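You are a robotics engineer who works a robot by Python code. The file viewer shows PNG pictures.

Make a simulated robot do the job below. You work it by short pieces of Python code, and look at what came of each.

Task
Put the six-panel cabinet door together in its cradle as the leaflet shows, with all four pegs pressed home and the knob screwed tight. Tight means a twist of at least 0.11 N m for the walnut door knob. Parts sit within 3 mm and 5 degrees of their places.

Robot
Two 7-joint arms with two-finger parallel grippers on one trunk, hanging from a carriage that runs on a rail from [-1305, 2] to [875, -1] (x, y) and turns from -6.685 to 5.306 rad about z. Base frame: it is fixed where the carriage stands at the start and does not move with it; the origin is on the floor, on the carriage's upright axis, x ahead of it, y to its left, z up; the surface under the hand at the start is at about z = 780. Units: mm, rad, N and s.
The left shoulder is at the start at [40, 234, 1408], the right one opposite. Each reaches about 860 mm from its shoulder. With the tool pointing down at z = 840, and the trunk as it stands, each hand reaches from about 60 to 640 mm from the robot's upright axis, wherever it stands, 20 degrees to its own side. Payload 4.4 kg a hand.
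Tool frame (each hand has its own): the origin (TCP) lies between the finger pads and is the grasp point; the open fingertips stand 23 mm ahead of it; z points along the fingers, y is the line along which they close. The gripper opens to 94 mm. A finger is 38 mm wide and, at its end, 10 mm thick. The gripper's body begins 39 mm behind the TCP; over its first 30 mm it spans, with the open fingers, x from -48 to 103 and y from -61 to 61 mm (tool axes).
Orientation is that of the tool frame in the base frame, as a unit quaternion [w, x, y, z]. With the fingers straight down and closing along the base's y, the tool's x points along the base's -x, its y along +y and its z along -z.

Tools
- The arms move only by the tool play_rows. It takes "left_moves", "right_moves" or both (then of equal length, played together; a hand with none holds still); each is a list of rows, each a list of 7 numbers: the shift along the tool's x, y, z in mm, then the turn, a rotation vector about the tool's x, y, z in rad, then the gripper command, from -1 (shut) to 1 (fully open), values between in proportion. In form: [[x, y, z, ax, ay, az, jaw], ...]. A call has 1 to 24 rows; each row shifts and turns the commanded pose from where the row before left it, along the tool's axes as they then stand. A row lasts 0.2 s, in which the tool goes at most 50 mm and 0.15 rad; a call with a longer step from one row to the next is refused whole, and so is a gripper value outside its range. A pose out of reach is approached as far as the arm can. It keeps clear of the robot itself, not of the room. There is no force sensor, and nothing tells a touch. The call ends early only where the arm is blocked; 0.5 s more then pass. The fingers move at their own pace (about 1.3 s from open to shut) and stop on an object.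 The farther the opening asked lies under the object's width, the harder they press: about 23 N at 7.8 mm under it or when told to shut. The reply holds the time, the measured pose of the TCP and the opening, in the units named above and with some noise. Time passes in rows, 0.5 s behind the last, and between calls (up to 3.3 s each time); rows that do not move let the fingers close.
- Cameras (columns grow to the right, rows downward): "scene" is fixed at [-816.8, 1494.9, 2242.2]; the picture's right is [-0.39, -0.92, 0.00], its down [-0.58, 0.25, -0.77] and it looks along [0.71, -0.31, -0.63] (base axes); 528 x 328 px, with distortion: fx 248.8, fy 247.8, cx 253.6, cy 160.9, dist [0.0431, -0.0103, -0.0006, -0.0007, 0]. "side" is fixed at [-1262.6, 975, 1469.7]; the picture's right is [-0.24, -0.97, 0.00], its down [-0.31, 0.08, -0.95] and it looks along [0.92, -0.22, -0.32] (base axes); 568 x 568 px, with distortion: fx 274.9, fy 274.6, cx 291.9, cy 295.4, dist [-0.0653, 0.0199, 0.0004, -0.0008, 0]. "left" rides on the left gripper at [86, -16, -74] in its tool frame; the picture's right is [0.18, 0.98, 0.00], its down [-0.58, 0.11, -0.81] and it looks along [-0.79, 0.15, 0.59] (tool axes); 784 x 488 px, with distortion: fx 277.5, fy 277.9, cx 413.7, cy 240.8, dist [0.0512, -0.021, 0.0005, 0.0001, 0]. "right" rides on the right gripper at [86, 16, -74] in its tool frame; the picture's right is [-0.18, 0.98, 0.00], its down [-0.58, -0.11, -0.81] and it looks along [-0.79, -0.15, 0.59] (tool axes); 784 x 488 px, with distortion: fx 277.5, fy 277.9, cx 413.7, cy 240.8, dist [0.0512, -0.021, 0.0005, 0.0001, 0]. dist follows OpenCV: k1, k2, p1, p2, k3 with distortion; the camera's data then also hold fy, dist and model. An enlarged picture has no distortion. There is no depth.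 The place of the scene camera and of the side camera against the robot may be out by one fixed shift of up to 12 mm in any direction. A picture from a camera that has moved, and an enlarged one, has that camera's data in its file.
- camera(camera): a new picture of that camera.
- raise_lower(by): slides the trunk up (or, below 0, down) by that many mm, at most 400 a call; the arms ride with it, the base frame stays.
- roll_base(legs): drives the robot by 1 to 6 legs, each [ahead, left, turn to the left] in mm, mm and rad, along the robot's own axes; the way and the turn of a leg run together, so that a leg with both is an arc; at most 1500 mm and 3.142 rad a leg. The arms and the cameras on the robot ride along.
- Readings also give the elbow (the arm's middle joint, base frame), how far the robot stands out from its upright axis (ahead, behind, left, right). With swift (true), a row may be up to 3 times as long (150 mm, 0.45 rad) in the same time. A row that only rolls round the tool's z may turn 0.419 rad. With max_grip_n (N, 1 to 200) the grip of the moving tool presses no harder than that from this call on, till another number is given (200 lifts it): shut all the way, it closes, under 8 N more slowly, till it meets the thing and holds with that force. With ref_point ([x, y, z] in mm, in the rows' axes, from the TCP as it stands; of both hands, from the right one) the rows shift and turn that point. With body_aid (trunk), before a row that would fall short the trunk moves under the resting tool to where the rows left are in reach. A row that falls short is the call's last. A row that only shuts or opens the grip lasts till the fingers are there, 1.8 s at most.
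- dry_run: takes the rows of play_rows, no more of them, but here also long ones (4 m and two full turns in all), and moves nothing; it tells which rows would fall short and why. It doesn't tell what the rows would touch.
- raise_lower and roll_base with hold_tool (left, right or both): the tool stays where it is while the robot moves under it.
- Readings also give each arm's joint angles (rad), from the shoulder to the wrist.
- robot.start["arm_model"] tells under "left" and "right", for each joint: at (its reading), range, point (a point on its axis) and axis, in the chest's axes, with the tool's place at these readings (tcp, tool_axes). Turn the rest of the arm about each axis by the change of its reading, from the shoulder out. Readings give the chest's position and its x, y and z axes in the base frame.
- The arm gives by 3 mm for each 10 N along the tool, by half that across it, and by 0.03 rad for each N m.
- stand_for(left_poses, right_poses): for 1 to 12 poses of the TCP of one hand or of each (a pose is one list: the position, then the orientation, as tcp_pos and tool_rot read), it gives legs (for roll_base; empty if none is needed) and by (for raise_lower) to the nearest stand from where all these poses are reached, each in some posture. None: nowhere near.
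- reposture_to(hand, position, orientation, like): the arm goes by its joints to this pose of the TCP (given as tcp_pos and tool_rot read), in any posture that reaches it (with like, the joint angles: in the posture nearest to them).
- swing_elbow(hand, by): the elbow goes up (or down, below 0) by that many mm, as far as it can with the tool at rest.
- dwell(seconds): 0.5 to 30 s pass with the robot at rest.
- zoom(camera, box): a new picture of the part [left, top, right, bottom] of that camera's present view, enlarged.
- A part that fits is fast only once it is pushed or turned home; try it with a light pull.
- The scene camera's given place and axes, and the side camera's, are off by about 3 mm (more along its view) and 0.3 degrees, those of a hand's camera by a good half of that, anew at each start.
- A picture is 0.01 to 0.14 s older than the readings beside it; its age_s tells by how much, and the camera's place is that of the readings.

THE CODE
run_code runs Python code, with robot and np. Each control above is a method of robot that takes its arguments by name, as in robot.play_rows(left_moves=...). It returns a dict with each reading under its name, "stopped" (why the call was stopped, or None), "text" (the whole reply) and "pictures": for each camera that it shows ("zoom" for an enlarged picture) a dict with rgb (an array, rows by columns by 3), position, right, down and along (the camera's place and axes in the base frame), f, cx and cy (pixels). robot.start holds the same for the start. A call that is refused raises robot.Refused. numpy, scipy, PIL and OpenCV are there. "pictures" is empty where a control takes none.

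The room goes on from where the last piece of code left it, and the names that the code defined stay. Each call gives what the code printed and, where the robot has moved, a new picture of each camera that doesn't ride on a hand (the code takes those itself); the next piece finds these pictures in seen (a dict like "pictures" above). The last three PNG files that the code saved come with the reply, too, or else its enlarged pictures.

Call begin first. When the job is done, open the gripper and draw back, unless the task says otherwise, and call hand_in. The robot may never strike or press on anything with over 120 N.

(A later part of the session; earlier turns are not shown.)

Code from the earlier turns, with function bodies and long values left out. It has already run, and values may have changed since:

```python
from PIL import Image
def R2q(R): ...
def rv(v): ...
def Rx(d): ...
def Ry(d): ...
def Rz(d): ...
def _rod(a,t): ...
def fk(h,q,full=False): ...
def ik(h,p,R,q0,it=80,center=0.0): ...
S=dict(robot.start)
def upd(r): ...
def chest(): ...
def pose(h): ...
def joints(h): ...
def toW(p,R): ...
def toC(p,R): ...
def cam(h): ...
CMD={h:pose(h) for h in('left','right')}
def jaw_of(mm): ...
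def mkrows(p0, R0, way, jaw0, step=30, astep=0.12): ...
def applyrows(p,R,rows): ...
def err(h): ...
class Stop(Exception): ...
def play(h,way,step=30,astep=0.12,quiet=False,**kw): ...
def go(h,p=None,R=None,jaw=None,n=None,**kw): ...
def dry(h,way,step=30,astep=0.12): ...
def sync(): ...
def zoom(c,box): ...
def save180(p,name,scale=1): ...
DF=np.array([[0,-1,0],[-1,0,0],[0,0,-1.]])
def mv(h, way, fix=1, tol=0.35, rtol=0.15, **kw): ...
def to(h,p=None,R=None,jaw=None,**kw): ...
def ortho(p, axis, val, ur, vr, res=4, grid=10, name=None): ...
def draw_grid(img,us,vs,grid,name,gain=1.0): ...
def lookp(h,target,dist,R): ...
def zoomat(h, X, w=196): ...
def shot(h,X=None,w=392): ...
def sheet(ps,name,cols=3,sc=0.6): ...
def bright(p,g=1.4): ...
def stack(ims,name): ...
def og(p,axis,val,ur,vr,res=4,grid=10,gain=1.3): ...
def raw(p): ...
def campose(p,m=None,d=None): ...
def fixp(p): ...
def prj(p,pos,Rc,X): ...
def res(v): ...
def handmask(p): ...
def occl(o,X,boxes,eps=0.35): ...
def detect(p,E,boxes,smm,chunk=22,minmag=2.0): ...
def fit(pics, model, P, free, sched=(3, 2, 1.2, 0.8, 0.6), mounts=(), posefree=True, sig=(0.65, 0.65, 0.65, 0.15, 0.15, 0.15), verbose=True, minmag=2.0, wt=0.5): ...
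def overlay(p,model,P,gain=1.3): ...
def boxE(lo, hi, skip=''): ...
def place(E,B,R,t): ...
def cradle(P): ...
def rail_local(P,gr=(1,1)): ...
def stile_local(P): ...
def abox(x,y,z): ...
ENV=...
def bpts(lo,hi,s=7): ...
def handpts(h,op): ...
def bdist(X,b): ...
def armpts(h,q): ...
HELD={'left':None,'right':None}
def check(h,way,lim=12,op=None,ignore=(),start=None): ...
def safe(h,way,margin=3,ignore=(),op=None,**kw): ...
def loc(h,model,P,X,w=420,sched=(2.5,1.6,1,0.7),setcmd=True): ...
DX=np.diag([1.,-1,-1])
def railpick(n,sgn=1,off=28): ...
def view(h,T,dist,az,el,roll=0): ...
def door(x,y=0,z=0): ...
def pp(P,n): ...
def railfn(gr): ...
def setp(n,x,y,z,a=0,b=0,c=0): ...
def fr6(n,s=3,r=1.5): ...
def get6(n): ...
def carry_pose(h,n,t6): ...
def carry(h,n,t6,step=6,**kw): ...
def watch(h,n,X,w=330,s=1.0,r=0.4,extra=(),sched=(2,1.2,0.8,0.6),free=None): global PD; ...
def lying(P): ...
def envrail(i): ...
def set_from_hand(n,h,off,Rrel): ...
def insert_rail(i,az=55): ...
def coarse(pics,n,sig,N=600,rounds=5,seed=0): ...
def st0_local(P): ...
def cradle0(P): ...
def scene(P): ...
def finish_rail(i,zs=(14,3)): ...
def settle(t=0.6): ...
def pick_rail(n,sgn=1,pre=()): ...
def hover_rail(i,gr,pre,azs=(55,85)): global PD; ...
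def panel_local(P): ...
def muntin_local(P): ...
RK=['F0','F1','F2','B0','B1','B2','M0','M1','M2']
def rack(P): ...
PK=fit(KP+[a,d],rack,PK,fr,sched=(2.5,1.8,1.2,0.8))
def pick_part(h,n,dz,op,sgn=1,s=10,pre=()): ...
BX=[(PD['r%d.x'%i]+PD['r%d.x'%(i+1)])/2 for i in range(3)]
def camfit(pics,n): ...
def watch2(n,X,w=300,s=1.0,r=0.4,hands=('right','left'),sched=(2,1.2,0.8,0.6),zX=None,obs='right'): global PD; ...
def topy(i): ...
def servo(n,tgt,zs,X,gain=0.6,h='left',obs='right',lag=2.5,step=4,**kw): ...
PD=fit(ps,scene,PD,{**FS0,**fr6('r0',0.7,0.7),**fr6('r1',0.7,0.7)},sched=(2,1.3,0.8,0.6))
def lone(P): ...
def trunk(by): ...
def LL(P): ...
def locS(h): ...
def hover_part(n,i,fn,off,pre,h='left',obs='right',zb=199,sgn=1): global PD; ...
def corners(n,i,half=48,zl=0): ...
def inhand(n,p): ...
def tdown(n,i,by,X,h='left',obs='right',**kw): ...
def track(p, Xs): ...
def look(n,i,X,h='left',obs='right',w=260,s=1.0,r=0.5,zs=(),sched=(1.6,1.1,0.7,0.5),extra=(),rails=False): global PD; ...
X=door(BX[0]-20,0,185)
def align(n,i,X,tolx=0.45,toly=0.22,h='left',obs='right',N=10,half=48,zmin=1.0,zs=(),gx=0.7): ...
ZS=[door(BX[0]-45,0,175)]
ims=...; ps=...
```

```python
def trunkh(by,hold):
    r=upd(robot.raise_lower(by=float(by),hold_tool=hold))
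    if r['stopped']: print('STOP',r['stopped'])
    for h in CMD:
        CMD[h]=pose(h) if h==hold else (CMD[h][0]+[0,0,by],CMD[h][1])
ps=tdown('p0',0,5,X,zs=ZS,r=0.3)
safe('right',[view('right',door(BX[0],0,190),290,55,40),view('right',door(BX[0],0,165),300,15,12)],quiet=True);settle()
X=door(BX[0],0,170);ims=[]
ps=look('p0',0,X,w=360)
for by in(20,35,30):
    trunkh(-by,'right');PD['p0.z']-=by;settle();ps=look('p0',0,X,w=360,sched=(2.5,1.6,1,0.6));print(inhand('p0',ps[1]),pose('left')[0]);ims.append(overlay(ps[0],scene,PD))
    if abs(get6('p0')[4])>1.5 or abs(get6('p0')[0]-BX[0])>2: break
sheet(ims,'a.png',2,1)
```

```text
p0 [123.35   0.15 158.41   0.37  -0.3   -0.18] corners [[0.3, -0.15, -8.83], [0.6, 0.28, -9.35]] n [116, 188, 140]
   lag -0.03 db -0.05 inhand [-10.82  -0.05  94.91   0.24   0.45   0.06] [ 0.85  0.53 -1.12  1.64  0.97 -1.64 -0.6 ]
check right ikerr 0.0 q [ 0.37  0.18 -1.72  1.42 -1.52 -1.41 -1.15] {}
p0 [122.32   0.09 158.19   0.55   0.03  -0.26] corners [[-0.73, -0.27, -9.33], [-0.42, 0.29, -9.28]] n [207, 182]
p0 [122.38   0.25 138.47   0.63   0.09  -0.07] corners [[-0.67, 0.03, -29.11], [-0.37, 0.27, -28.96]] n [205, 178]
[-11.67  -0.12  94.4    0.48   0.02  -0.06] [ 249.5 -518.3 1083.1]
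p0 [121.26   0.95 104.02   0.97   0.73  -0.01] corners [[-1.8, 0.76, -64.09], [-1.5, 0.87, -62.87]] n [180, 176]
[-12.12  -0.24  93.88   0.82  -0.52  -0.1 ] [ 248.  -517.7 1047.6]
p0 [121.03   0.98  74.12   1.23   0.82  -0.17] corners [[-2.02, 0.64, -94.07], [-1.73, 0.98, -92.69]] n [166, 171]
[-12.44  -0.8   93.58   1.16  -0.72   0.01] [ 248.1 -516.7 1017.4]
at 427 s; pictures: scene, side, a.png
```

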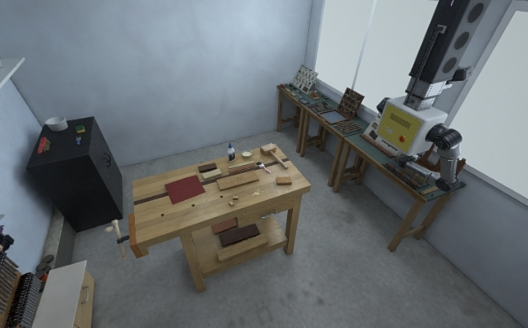

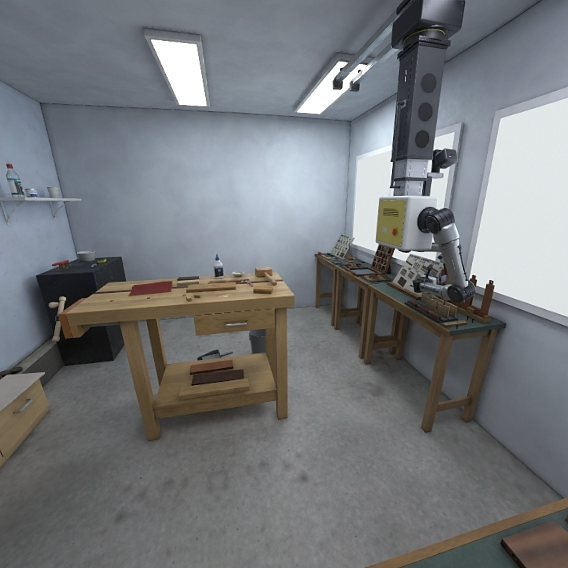

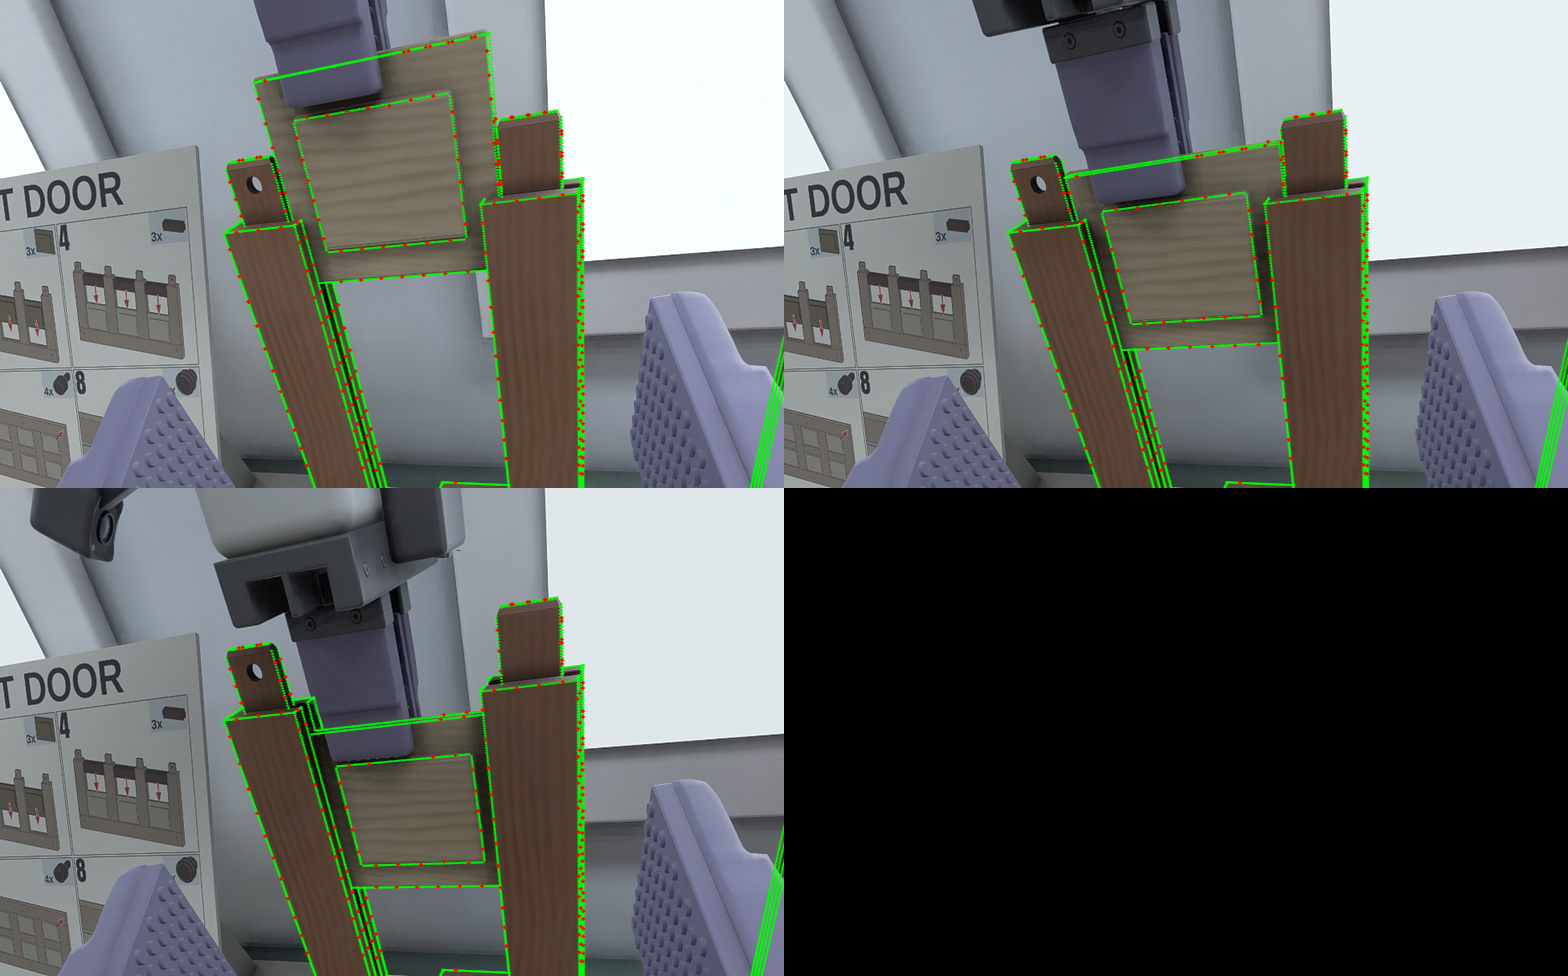

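```python
safe('right',[view('right',door(BX[0],0,200),330,5,5)],quiet=True);settle()
a=fixp(shot('right',door(BX[0],0,215),420));camfit([a],'p0')
og(a,1,-517,(140,380),(900,1160),4).save('a.png')
```

```text
check right ikerr 0.0 q [ 0.31  0.11 -1.66  1.63 -1.62 -1.56 -1.48] {}
at 428 s; pictures: scene, side, a.png
```

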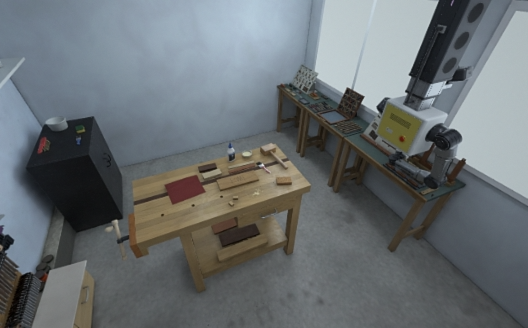

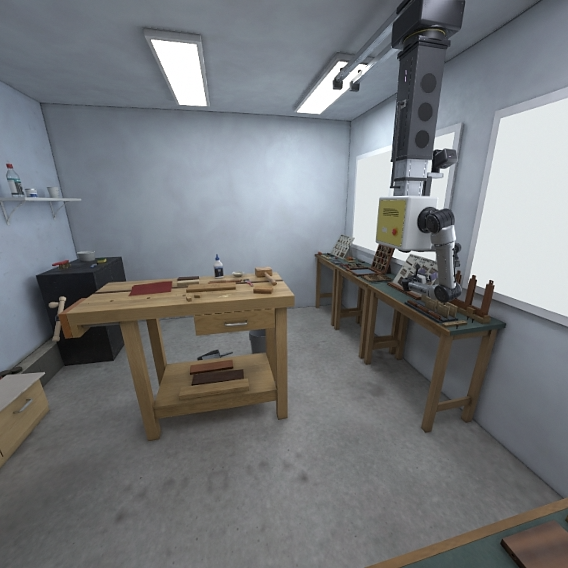

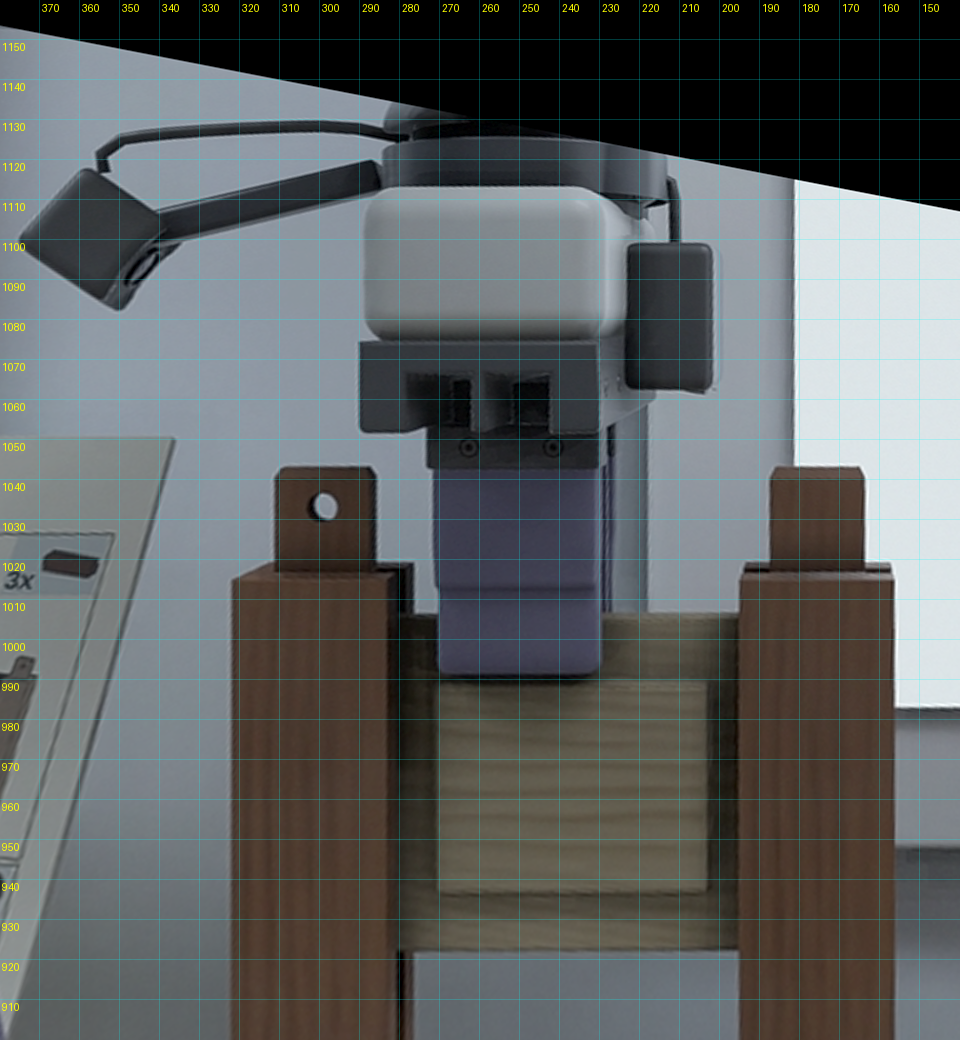

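```python
X=door(BX[0],0,170);ims=[]
def railcheck(p,ks):
    Q=fit([p],scene,PD,{'r%d.b'%k:1.0 for k in ks},sched=(2,1.2,0.7),verbose=False);return [round(Q['r%d.b'%k]-PD['r%d.b'%k],2) for k in ks]
z0=pose('left')[0][2];tot=0
for by in(14,10,10,10,8):
    trunkh(-by,'right');tot+=by;PD['p0.z']-=by;settle();a=fixp(shot('right',X,400));camfit([a],'p0');PD=fit([a],scene,PD,fr6('p0',0.7,0.3),sched=(2,1.2,0.7),verbose=False)
    rc=railcheck(a,(0,1));lag=pose('left')[0][2]-z0+tot;print(pose('left')[0],'lag %.1f'%lag,get6('p0'),rc)
    if lag>2 or max(map(abs,rc))>0.5: print('touch?');break
og(a,1,-517,(140,380),(830,1110),4).save('a.png')
```

```text
[ 248.  -518.3 1003.8] lag 0.5 [121.27   1.13  59.63   1.24   0.81  -0.21] [np.float64(-0.02), np.float64(0.0)]
[ 249.8 -518.3  994.1] lag 0.8 [121.45   0.97  49.7    1.26   0.81  -0.25] [np.float64(-0.1), np.float64(-0.02)]
[ 249.4 -518.   984.1] lag 0.8 [121.51   0.92  39.67   1.3    0.83  -0.26] [np.float64(-0.07), np.float64(-0.01)]
[ 248.2 -517.7  973.8] lag 0.5 [121.45   0.87  29.82   1.36   0.84  -0.27] [np.float64(-0.09), np.float64(-0.02)]
[ 250.  -517.8  966.9] lag 1.6 [121.58   0.76  22.11   1.41   0.82  -0.31] [np.float64(-0.03), np.float64(0.05)]
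at 436 s; pictures: scene, side, a.png
```

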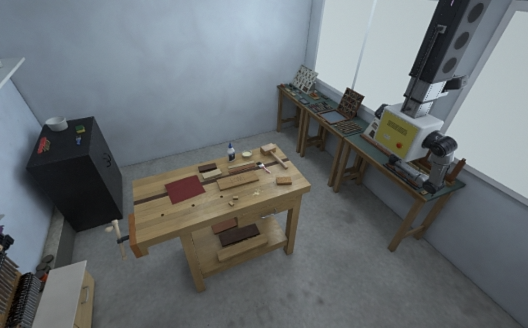

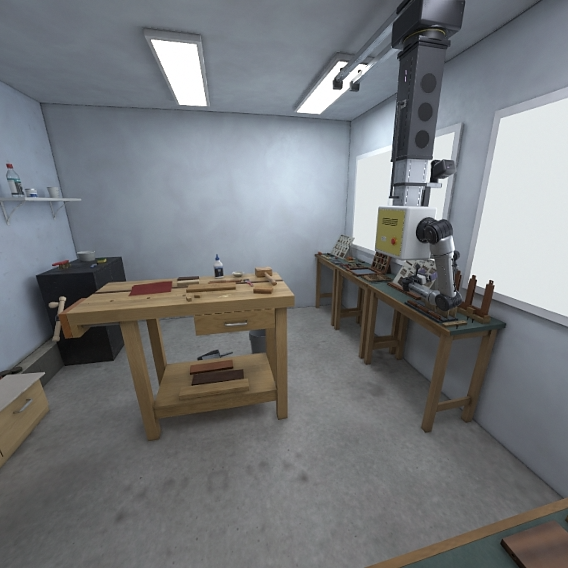

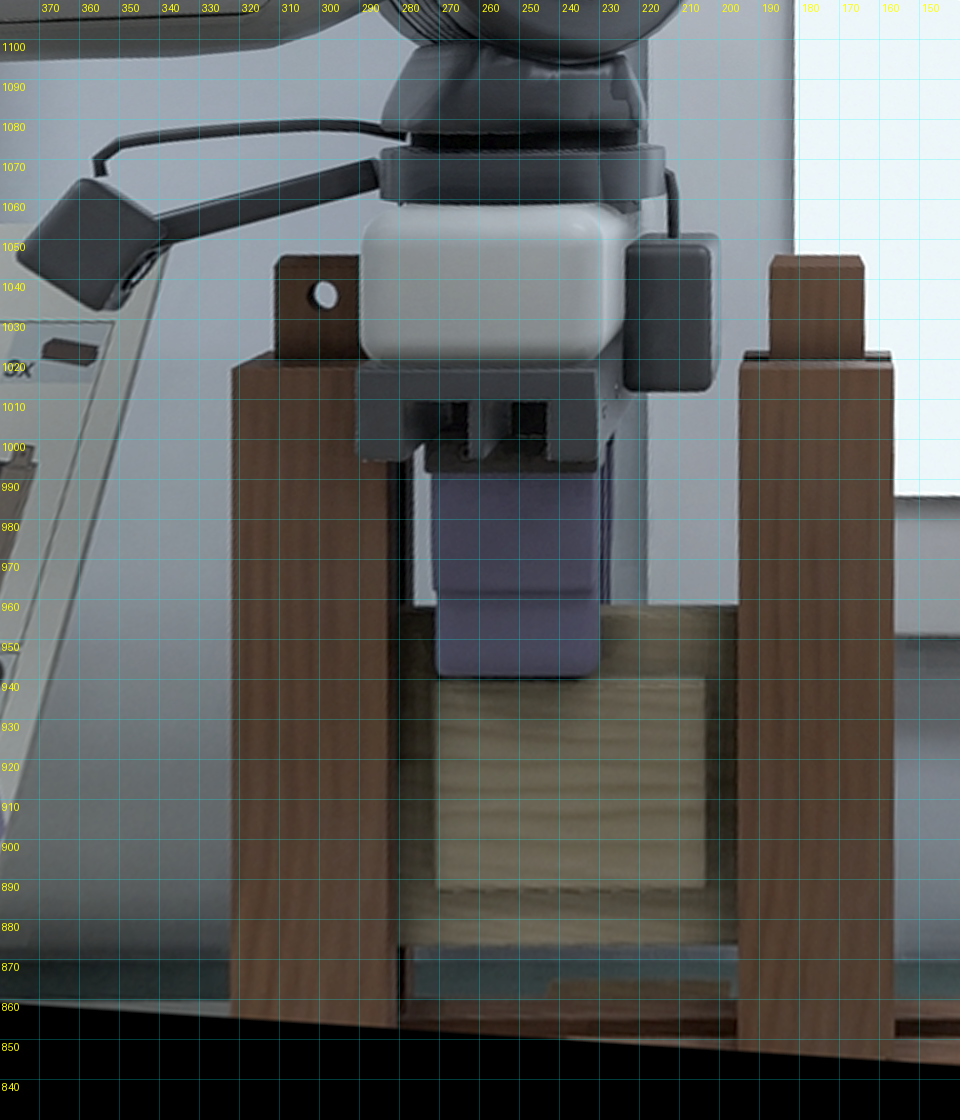

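```python
trunkh(-4,'right');PD['p0.z']-=4
go('left',jaw=jaw_of(20));HELD['left']=None;settle(1)
trunkh(100,'right');settle()
safe('right',[view('right',door(BX[0],0,60),300,20,25)],quiet=True);settle()
a=fixp(shot('right',door(BX[0],0,60),330));z=shot('right',door(BX[0],0,0),150)
setp('p0',BX[0],0,-6);camfit([a],'p0');coarse([a],'p0',(0.5,0.2,4,0.2,1,0.1));PD=fit([a],scene,PD,fr6('p0',0.7,0.3),sched=(1.5,1,0.7))
sheet([overlay(a,scene,PD),bright(z)],'a.png',2,1);print(S['chest position'],pose('left')[0])
```

```text
left at [ 249.1 -519.   962.6] err [1.24 0.21 1.7 ] [ 0.21  0.21 -0.18] open 20.0 q [ 0.86  0.53 -1.12  1.64  0.98 -1.64 -0.59] t 437.4
check right ikerr 0.0 q [ 0.38  0.28 -1.69  1.55 -1.33 -1.21 -1.23] {}
coarse [121.81  -0.25  -4.86  -0.27   0.49  -0.15] 434.26390846497117
n [315] med mm [0.11]
{'p0.x': '122.10±0.32', 'p0.y': '-0.47±0.45', 'p0.z': '-4.71±0.32', 'p0.a': '-0.31±0.25', 'p0.b': '0.31±0.20', 'p0.c': '-0.18±0.25'}
[112.2, 1.6, 1429.5] [ 248.9 -517.8 1062.3]
at 443 s; pictures: scene, side, a.png
```

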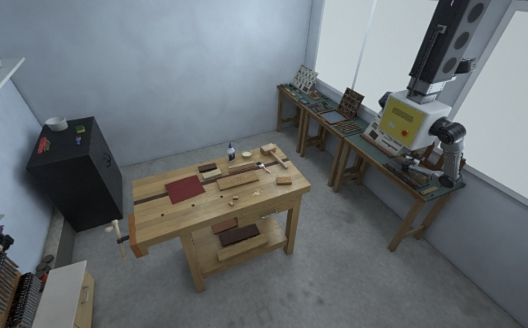

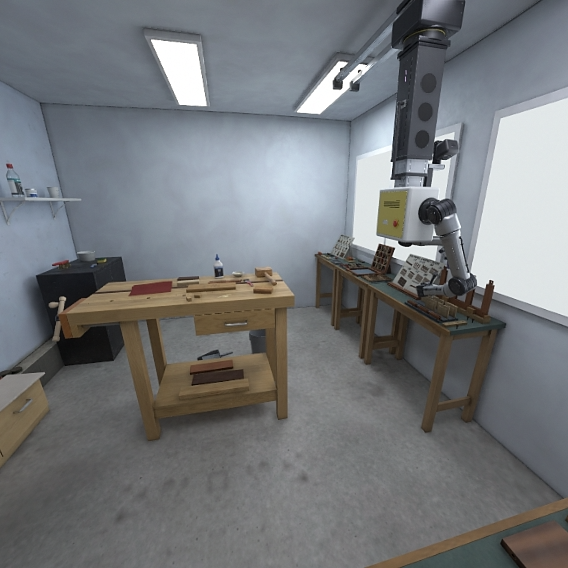

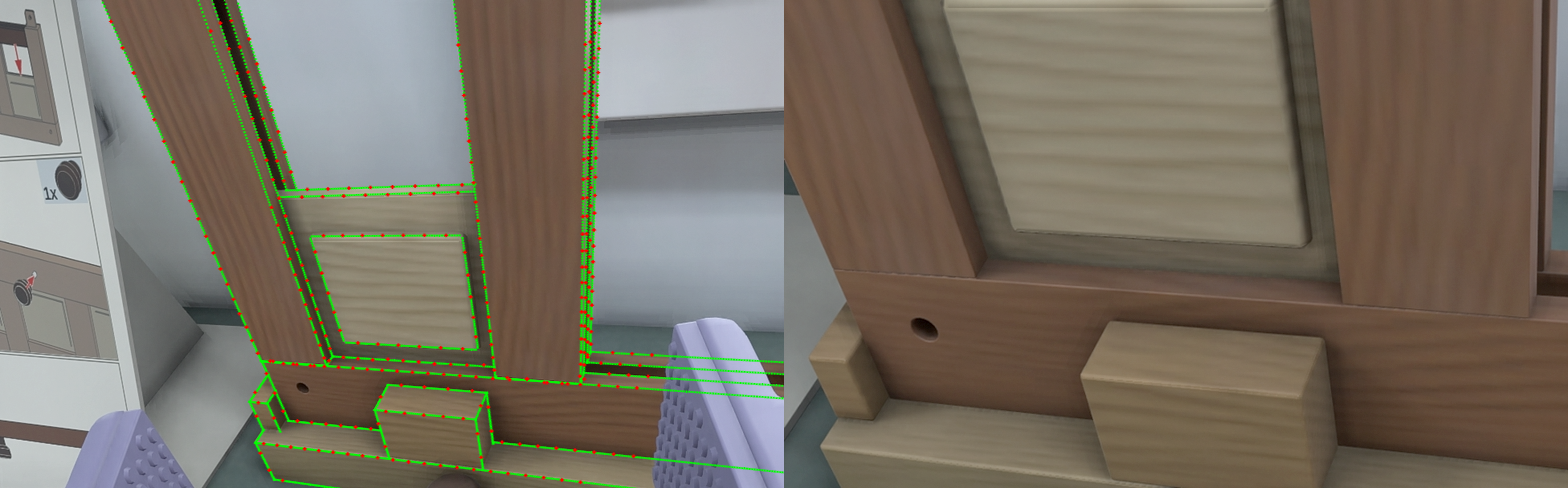

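```python
for Q in(PD,PK): Q.update(ph=82.6,pm=15.2)
PK['fz']=786.6;PD['mh']=PK['mh']=27.9;PD['p0.z']=-6.2
def envpart(n,h):
    c=door(PD[n+'.x'],0,PD[n+'.z']);t=11 if n[0]=='m' else 6;ENV[n]=abox((c[0]-43,c[0]+43),(c[1]-t,c[1]+t),(c[2],c[2]+h))
envpart('p0',82.6)
def trunk_to(z):
    by=z-S['chest position'][2];trunk(by);settle();sync()
def fetch(nm,n,i,h='left',obs='right',dz=10.5,op=24,pre=()):
    mun=nm[0]=='M'
    pk,Rk,p=pick_part(h,nm,dz,op,pre=pre)
    print('opening',S[h+'_opening']);assert (20<S[h+'_opening']<23.5) if mun else (4<S[h+'_opening']<7)
    del ENV[nm];RK.remove(nm);Hh=PK['mh'] if mun else PK['ph']
    go(h,pk+[0,0,20],Rk,step=6,quiet=True)
    HELD[h]=bpts((-10-48.3,-11 if mun else -3,dz),(-10+48.3,11 if mun else 3,dz+Hh),5)
    safe(h,[(pk+[0,0,130],Rk)],quiet=True)
    CMD[obs]=pose(obs);safe(obs,[view(obs,door(BX[i],0,180),270,50,22)],quiet=True)
    ps=hover_part(n,i,muntin_local if mun else panel_local,(-10,0,dz+Hh),[],h,obs)
    return ps
def inplane(i,obs='right'):
    safe(obs,[view(obs,door(BX[i],0,190),290,60,40),view(obs,door(BX[i]-20,0,190),280,80,42)],quiet=True);settle()
    return door(BX[i]-20,0,185),[door(BX[i]-45,0,175)]
trunk_to(1497)
safe('right',[((-120,-330,1090),Rz(30)@Rx(-75)@DF)],quiet=True)
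ps=fetch('F1','p1',1,pre=[((230,-400,1120),DX)])
ps=servo('p1',(BX[1],0,0),(195,183,171),door(BX[1],0,185),gain=0.8)
X,ZS=inplane(1)
ps2=align('p1',1,X,tolx=1.3,zs=ZS)
sheet([overlay(x,scene,PD) for x in ps2]+[ps[0]],'a.png',2,1)
```

```text
check right ikerr 0.0 q [ 0.57  1.12 -1.75  2.1  -1.27 -0.81 -1.03] {}
check left ikerr 0.0 q [ 0.5   0.44 -1.37  1.86  0.57 -1.54 -0.21] {}
check left ikerr 0.0 q [ 0.45  0.39 -1.4   1.64  0.52 -1.37 -0.27] {}
n [262] med mm [0.09]
{}
loc left [ 158.57 -307.28  918.65] vs cmd [-0.21 -0.26 -1.05] [-0.    0.15 -0.03] d [-1.55  0.89  0.47  0.13  0.14  0.11]
check left ikerr 0.0 q [ 0.42  0.35 -1.41  1.5   0.5  -1.26 -0.31] {('finger', 'F1'): (8.9, [159.0, -307.0, 889.0])}
left at [ 160.7 -308.3  880. ] err [ 1.92 -1.28  0.3 ] [0. 0. 0.] open 24.1 q [ 0.42  0.35 -1.41  1.5   0.5  -1.26 -0.31] t 453.7
n [197] med mm [0.1]
{}
loc left [ 161.46 -307.11  880.63] vs cmd [ 2.67 -0.09  0.93] [-0.14  0.   -0.03] d [ 0.61  0.32  0.43  0.03 -0.1   0.2 ]
left at [ 155.7 -305.4  878.8] err [-3.08  1.62 -0.9 ] [ 0.  0. -0.] open 24.1 q [ 0.42  0.34 -1.41  1.49  0.49 -1.26 -0.31] t 455.1
left at [ 155.8 -305.5  879.2] err [-2.98  1.52 -0.5 ] [-0.11  0.   -0.  ] open 4.9 q [ 0.42  0.34 -1.41  1.49  0.49 -1.26 -0.31] t 456.0
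opening 4.9
check left ikerr 0.0 q [ 0.5   0.44 -1.34  1.91  0.59 -1.59 -0.21] {}
check right ikerr 0.0 q [ 0.71  0.75 -1.81  1.6  -1.91 -0.81 -0.38] {}
check left ikerr 0.0 q [ 0.92  0.25 -1.13  1.52  0.91 -1.75 -0.47] {}
left at [ 124.2 -516.9 1141. ] err [-0.63  0.14 -0.71] [0. 0. 0.] open 4.9 q [ 0.93  0.25 -1.19  1.5   0.93 -1.69 -0.46] t 464.1
init p1 [  0.04  -0.07 198.29   0.     0.     0.09]
coarse [  3.77  -0.79 199.73   0.     0.14   0.33] 591.5022794891312
n [241, 155] med mm [0.12, 0.16]
{'p1.x': '3.24±0.29', 'p1.y': '-0.37±0.19', 'p1.z': '199.82±0.18', 'p1.a': '0.18±0.17', 'p1.b': '0.16±0.19', 'p1.c': '-0.01±0.12'}
n [244, 153] med mm [0.13, 0.17]
{'p1.x': '1.64±0.27', 'p1.y': '0.76±0.18', 'p1.z': '194.06±0.18', 'p1.a': '0.24±0.16', 'p1.b': '0.06±0.18', 'p1.c': '-0.05±0.11'}
n [245, 160] med mm [0.13, 0.15]
{'p1.x': '0.21±0.30', 'p1.y': '-0.71±0.18', 'p1.z': '183.19±0.19', 'p1.a': '0.05±0.16', 'p1.b': '-0.19±0.20', 'p1.c': '-0.02±0.12'}
n [242, 163] med mm [0.13, 0.19]
{'p1.x': '1.43±0.30', 'p1.y': '-0.10±0.18', 'p1.z': '170.72±0.20', 'p1.a': '0.12±0.14', 'p1.b': '-0.04±0.19', 'p1.c': '-0.06±0.11'}
check right ikerr 0.0 q [ 1.43  0.68 -2.39  1.5  -2.43 -0.73  0.46] {}
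p1 [  2.48   0.18 170.35  -0.09  -0.59   0.  ] corners [[2.34, 0.26, 3.35], [1.68, 0.45, 2.32]] n [136, 255, 184]
    move [-1.41 -0.25  0.    0.    0.    0.  ]
p1 [  1.91   0.53 170.35  -0.1   -0.83   0.01] corners [[1.76, 0.62, 3.55], [1.11, 0.8, 2.11]] n [136, 252, 186]
    move [-1.01 -0.49  0.    0.    0.    0.  ]
p1 [  0.71  -0.03 170.31  -0.14  -0.94  -0.05] corners [[0.56, 0.01, 3.61], [-0.09, 0.29, 1.99]] n [137, 259, 187]
at 472 s; pictures: scene, side, a.png
```

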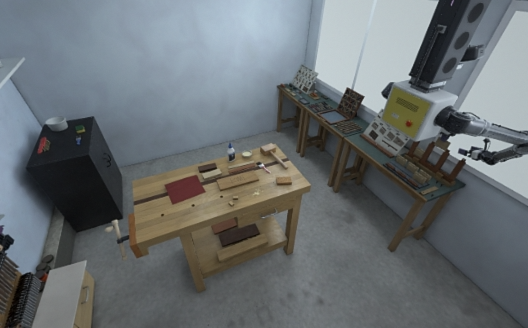

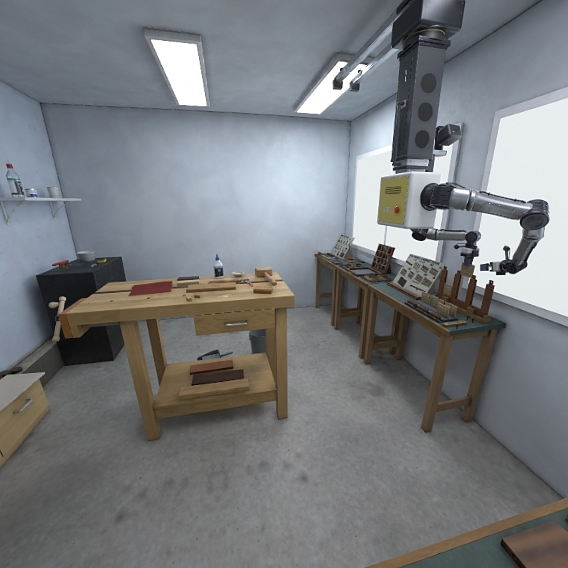

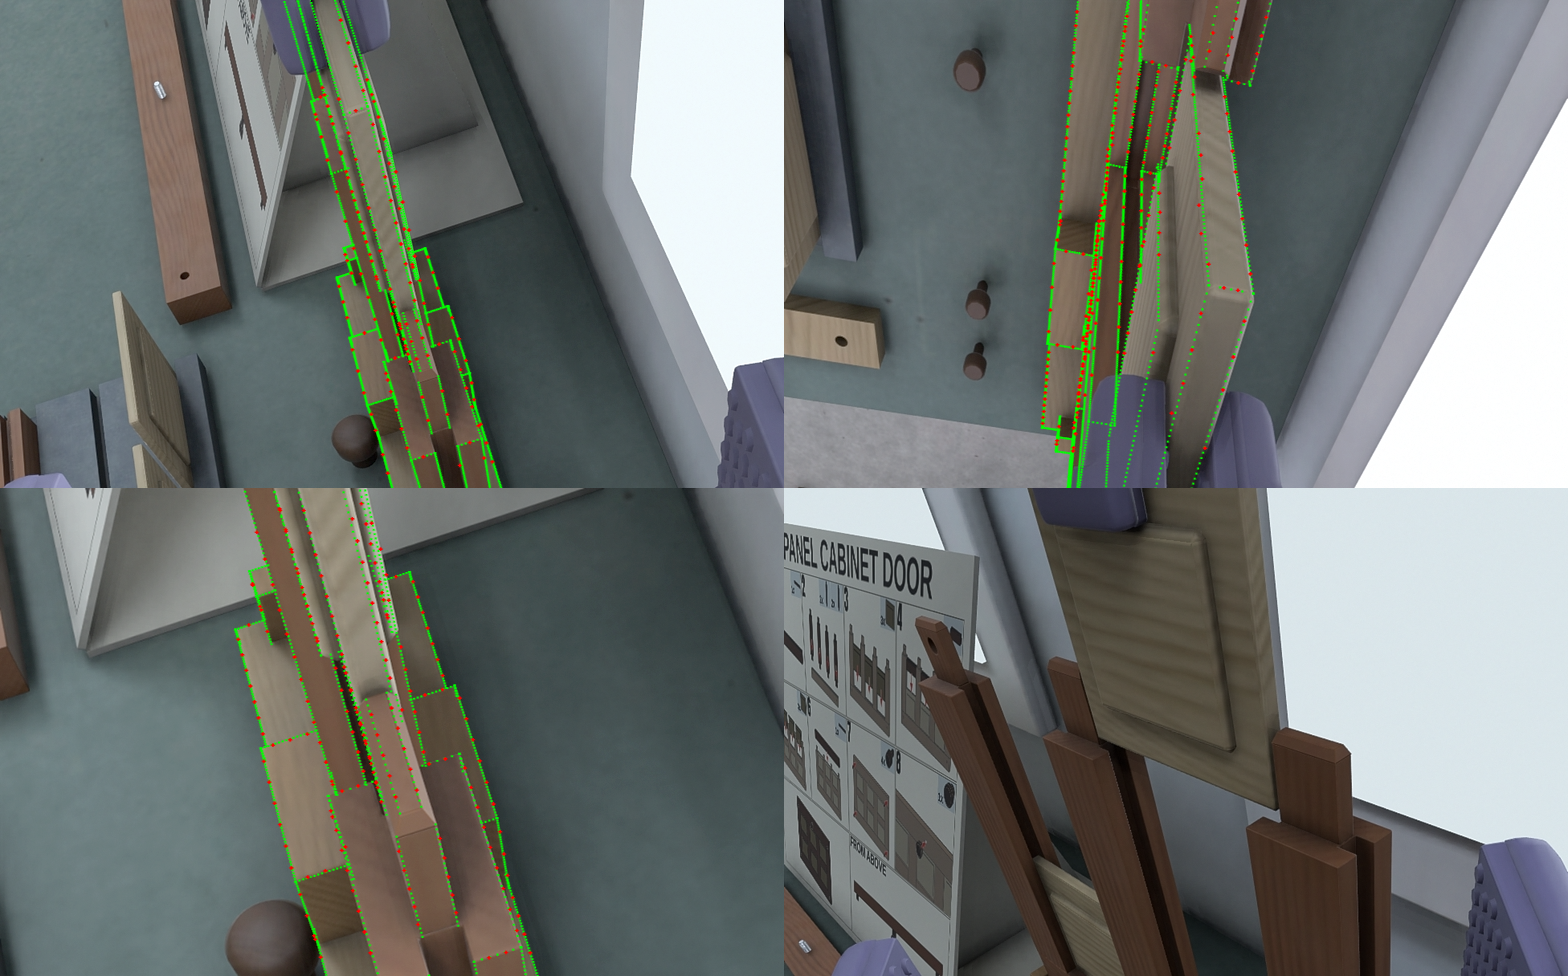

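```python
def inhand_sig():
    z=zoom('left',[330,0,530,125]);return z
def enter(n,i,X,ZS,steps=(2,2.2,2,4)):
    ims=[];b0=None;PD[n+'.b']=0
    for by in steps:
        e0=get6(n);ps=tdown(n,i,by,X,zs=ZS,r=0.3);ih=inhand(n,ps[1]);c=corners(n,i);e=get6(n)
        ims+=[overlay(ps[2],scene,PD,1.2),bright(zoom('left',[350,0,481,82]),1.3)]
        if c[:,2].min()>-0.3 and np.abs(c[:,1]).max()>0.5: sheet(ims[-6:],'a.png',2,0.9);raise Stop('off')
        if e[2]-e0[2]+by>1.0 or abs(e[4]-e0[4])>0.9: sheet(ims[-6:],'a.png',2,0.9);raise Stop('caught?')
    sheet(ims[-4:],'a.png',2,0.9);return ps
ps=enter('p1',1,X,ZS)
```

```text
p1 [ -0.27  -0.01 168.84  -0.1   -0.34  -0.09] corners [[-0.41, -0.01, 1.63], [-1.07, 0.34, 1.02]] n [136, 264, 186]
   lag 0.53 db -0.34 inhand [-5.93 -0.03 92.4   0.14 -0.08  0.06] [ 0.91  0.24 -1.23  1.45  0.91 -1.63 -0.47]
p1 [ -0.16   0.19 166.65  -0.1   -0.54  -0.06] corners [[-0.31, 0.2, -0.39], [-0.97, 0.51, -1.33]] n [133, 259, 186]
   lag 0.01 db -0.20 inhand [-5.84  0.02 92.67  0.14  0.08  0.02] [ 0.91  0.24 -1.23  1.44  0.91 -1.63 -0.47]
p1 [  0.18   0.18 164.66  -0.13  -0.68  -0.06] corners [[0.03, 0.2, -2.27], [-0.62, 0.49, -3.45]] n [134, 261, 184]
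   lag 0.00 db -0.14 inhand [-5.55 -0.04 92.19  0.1   0.26  0.04] [ 0.91  0.24 -1.23  1.44  0.91 -1.63 -0.47]
p1 [  0.27   0.05 161.01  -0.11  -0.77  -0.07] corners [[0.12, 0.06, -5.84], [-0.53, 0.37, -7.17]] n [127, 258, 178]
   lag 0.36 db -0.09 inhand [-5.5  -0.06 92.32  0.13  0.33  0.03] [ 0.91  0.24 -1.23  1.44  0.91 -1.63 -0.47]
at 477 s; pictures: scene, side, a.png
```

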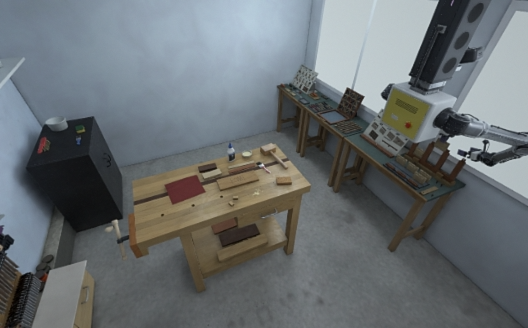

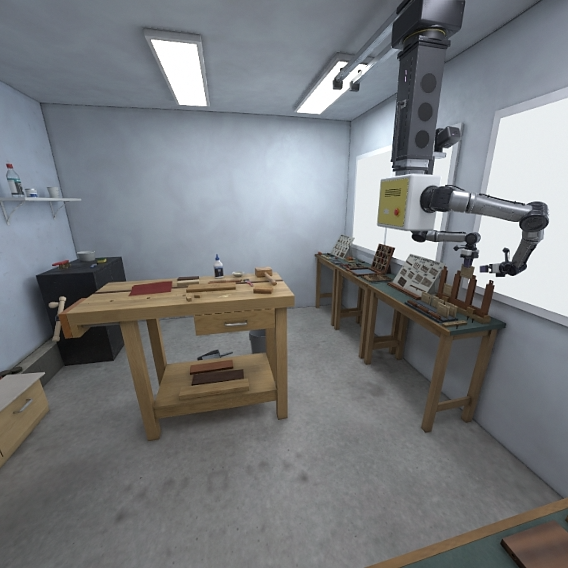

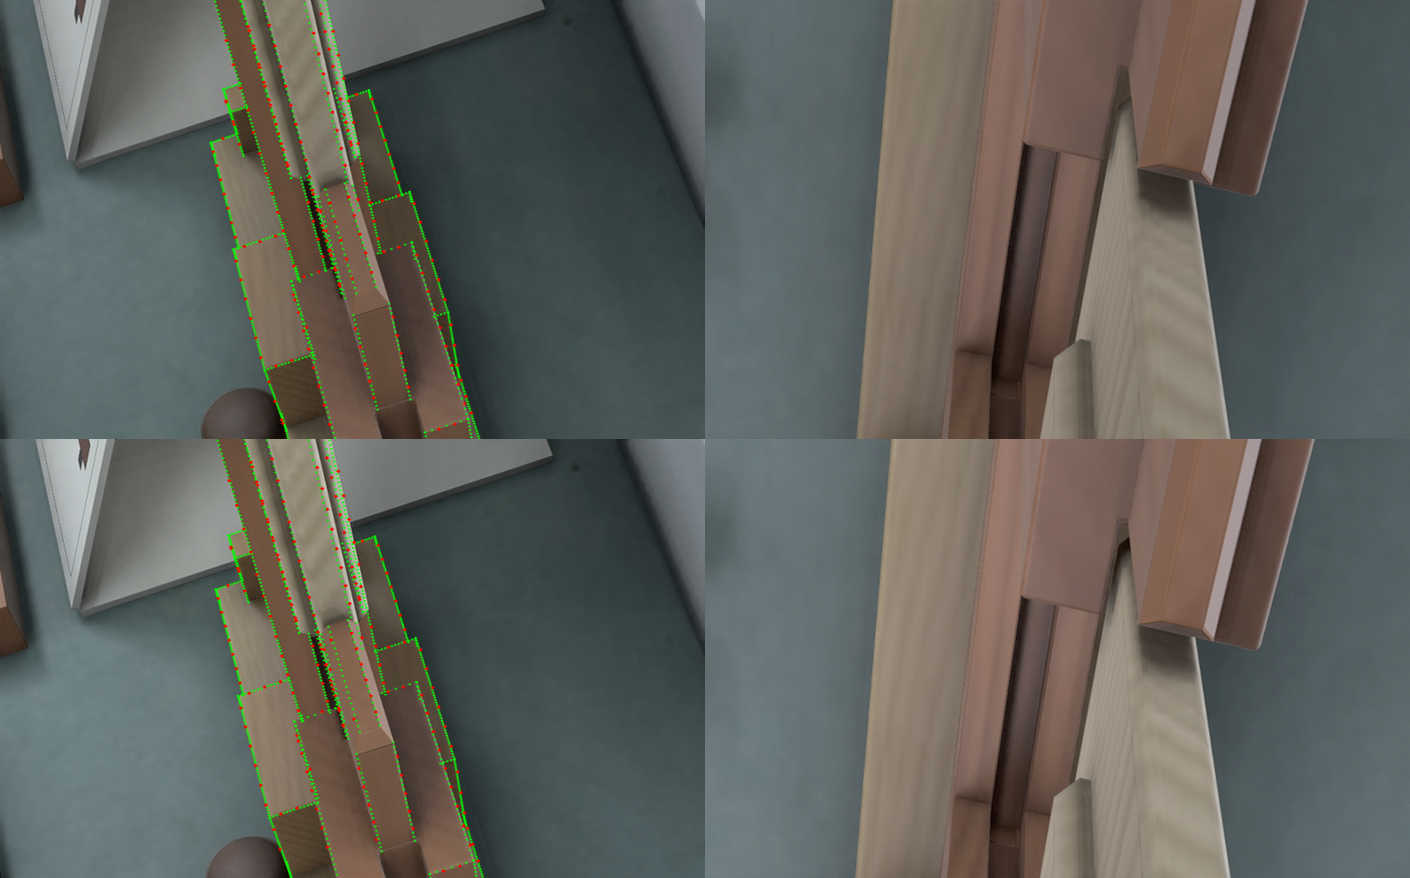

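```python
def lower_release(n,i,ztcp,op=20,zfin=-6.2,obs='right',az=22):
    global PD
    safe(obs,[view(obs,door(BX[i],0,190),290,55,40),view(obs,door(BX[i],0,150),320,az,15)],quiet=True);settle()
    X=door(BX[i],0,150);z0=pose('left')[0][2];tot=0;rem=z0-ztcp;ims=[]
    steps=[]
    while rem>0.3:
        s_=min(rem,15 if not steps else (30 if rem>70 else 14));steps.append(s_);rem-=s_
    for by in steps:
        trunkh(-by,obs);tot+=by;PD[n+'.z']-=by;settle();a=fixp(shot(obs,X,400));camfit([a],n);PD=fit([a],scene,PD,fr6(n,0.7,0.3),sched=(2,1.2,0.7),verbose=False)
        rc=railcheck(a,(i,i+1));lag=pose('left')[0][2]-z0+tot;print(pose('left')[0],'lag %.1f'%lag,get6(n),np.array(rc),len(a['obs']))
        if lag>2.6 or max(map(abs,rc))>0.5 or abs(get6(n)[4])>1.8: Image.fromarray(overlay(a,scene,PD)).save('a.png');raise Stop('touch?')
    ims.append(overlay(a,scene,PD))
    go('left',jaw=jaw_of(op),quiet=True);HELD['left']=None;settle(1)
    trunkh(max(20,1075-pose('left')[0][2]),obs);settle()
    Xf=door(BX[i],0,zfin+50)
    safe(obs,[view(obs,Xf,300,20,25)],quiet=True);settle()
    a=fixp(shot(obs,Xf,330));z=shot(obs,door(BX[i],0,zfin+8),170)
    setp(n,BX[i],0,zfin);camfit([a],n);coarse([a],n,(0.5,0.2,4,0.2,1,0.1));PD=fit([a],scene,PD,fr6(n,0.7,0.3),sched=(1.5,1,0.7))
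    sheet(ims+[overlay(a,scene,PD),bright(z)],'a.png',2,1);envpart(n,27.9 if n[0]=='m' else 82.6)
lower_release('p1',1,976)
```

```text
check right ikerr 0.0 q [ 0.23  0.58 -1.53  1.63 -1.75 -1.16 -0.92] {}
[ 118.8 -516.8 1088.3] lag 0.3 [ -0.63  -0.29 146.     0.02  -0.9   -0.1 ] [ 0.05 -0.44] 376
[ 119.2 -516.9 1057.4] lag -0.6 [ -0.39  -0.08 116.37   0.04  -0.86  -0.06] [ 0.1  -0.42] 371
[ 119.  -518.  1027.2] lag -0.8 [-1.04 -0.06 86.36  0.06 -0.84  0.13] [ 0.04 -0.56] 360
Traceback (most recent call last):
  File "code76", line 21, in <module>
    lower_release('p1',1,976)
    ~~~~~~~~~~~~~^^^^^^^^^^^^
  File "code76", line 12, in lower_release
    if lag>2.6 or max(map(abs,rc))>0.5 or abs(get6(n)[4])>1.8: Image.fromarray(overlay(a,scene,PD)).save('a.png');raise Stop('touch?')
                                                                                                                  ^^^^^^^^^^^^^^^^^^^^
Stop: touch?
at 485 s; pictures: scene, side, a.png
```

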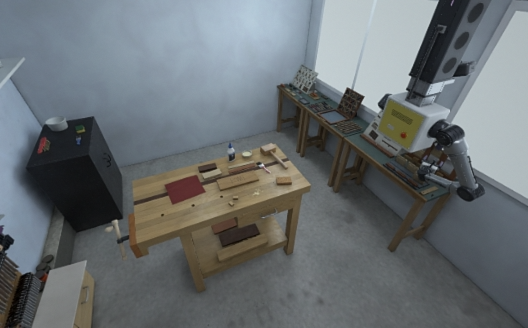

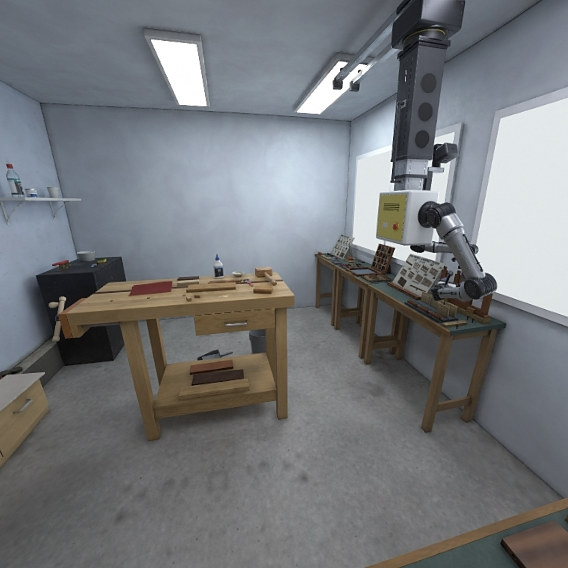

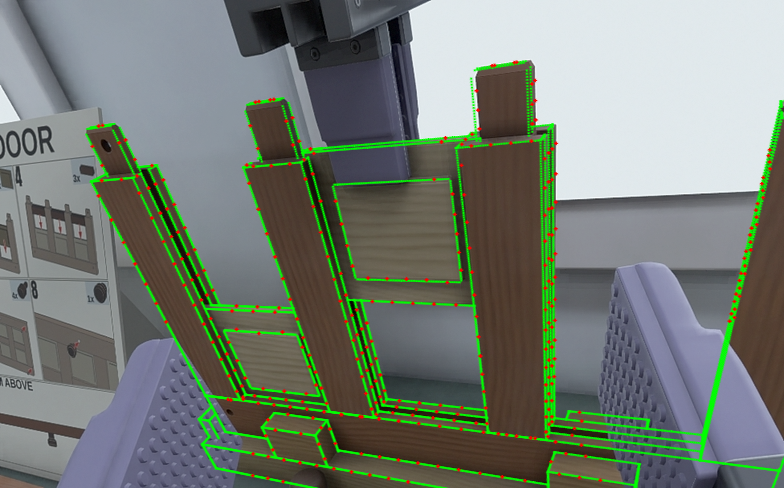

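```python
e=get6('p1');CMD['left']=pose('left');carry('left','p1',(BX[1],e[1],e[2],e[3],0,e[5]),step=1)
def lower_release(n,i,ztcp,op=20,zfin=-6.2,obs='right',az=22,move_obs=True):
    global PD
    if move_obs: safe(obs,[view(obs,door(BX[i],0,190),290,55,40),view(obs,door(BX[i],0,150),320,az,15)],quiet=True);settle()
    X=door(BX[i],0,150);ims=[];first=True
    while True:
        a=fixp(shot(obs,X,400));camfit([a],n);PD=fit([a],scene,PD,fr6(n,0.7,0.3),sched=(2,1.2,0.7),verbose=False)
        rc=railcheck(a,(i,i+1));e=get6(n);z0=pose('left')[0][2];print(pose('left')[0],e,np.array(rc),len(a['obs']))
        if max(map(abs,rc))>1.0 or abs(e[4])>1.8: Image.fromarray(overlay(a,scene,PD)).save('a.png');raise Stop('touch?')
        rem=z0-ztcp
        if rem<1.5: break
        if abs(e[0]-BX[i])>0.9 or abs(e[4])>0.6:
            carry('left',n,(e[0]+0.7*(BX[i]-e[0]),e[1],e[2],e[3],0.4*e[4],e[5]),step=1,quiet=True)
        by=min(rem,15 if first else (30 if rem>70 else 14));first=False
        trunkh(-by,obs);PD[n+'.z']-=by;settle()
        if pose('left')[0][2]-z0+by>2.8: raise Stop('lag')
    ims.append(overlay(a,scene,PD))
    go('left',jaw=jaw_of(op),quiet=True);HELD['left']=None;settle(1)
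    trunkh(max(20,1075-pose('left')[0][2]),obs);settle()
    Xf=door(BX[i],0,zfin+50)
    safe(obs,[view(obs,Xf,300,20,25)],quiet=True);settle()
    a=fixp(shot(obs,Xf,330));z=shot(obs,door(BX[i],0,zfin+8),170)
    setp(n,BX[i],0,zfin);camfit([a],n);coarse([a],n,(0.5,0.2,4,0.2,1,0.1));PD=fit([a],scene,PD,fr6(n,0.7,0.3),sched=(1.5,1,0.7))
    sheet(ims+[overlay(a,scene,PD),bright(z)],'a.png',2,1);envpart(n,27.9 if n[0]=='m' else 82.6)
lower_release('p1',1,976,move_obs=False)
```

```text
left at [ 121.8 -518.2 1027.2] err [-0.14 -0.2   0.09] [-0.11  0.19 -0.  ] open 4.9 q [ 0.9   0.25 -1.22  1.45  0.91 -1.61 -0.48] t 485.9
[ 121.8 -518.2 1027.2] [ 0.31 -0.04 86.48  0.05 -0.14  0.22] [-0.   -0.13] 357
[ 121.5 -518.4 1012.7] [ 0.56  0.24 71.33 -0.03 -0.2   0.27] [-0.01 -0.12] 356
[ 121.8 -517.1  998.2] [ 0.56  0.44 57.55 -0.02 -0.15  0.39] [-0.05 -0.12] 347
[ 123.1 -516.2  984.2] [ 0.65  0.2  44.17 -0.06 -0.13  0.46] [-0.04 -0.12] 342
[ 122.  -517.4  975.1] [ 0.63  0.09 36.25 -0.08 -0.1   0.54] [-0.03 -0.12] 343
check right ikerr 0.0 q [ 0.28  0.51 -1.57  1.52 -1.55 -1.1  -0.97] {}
coarse [-0.04 -0.13 -6.14 -0.13  0.4   0.13] 434.36998065993816
n [430] med mm [0.19]
{'p1.x': '0.12±0.32', 'p1.y': '-0.29±0.55', 'p1.z': '-6.26±0.30', 'p1.a': '-0.28±0.28', 'p1.b': '0.30±0.21', 'p1.c': '0.23±0.27'}
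at 498 s; pictures: scene, side, a.png
```

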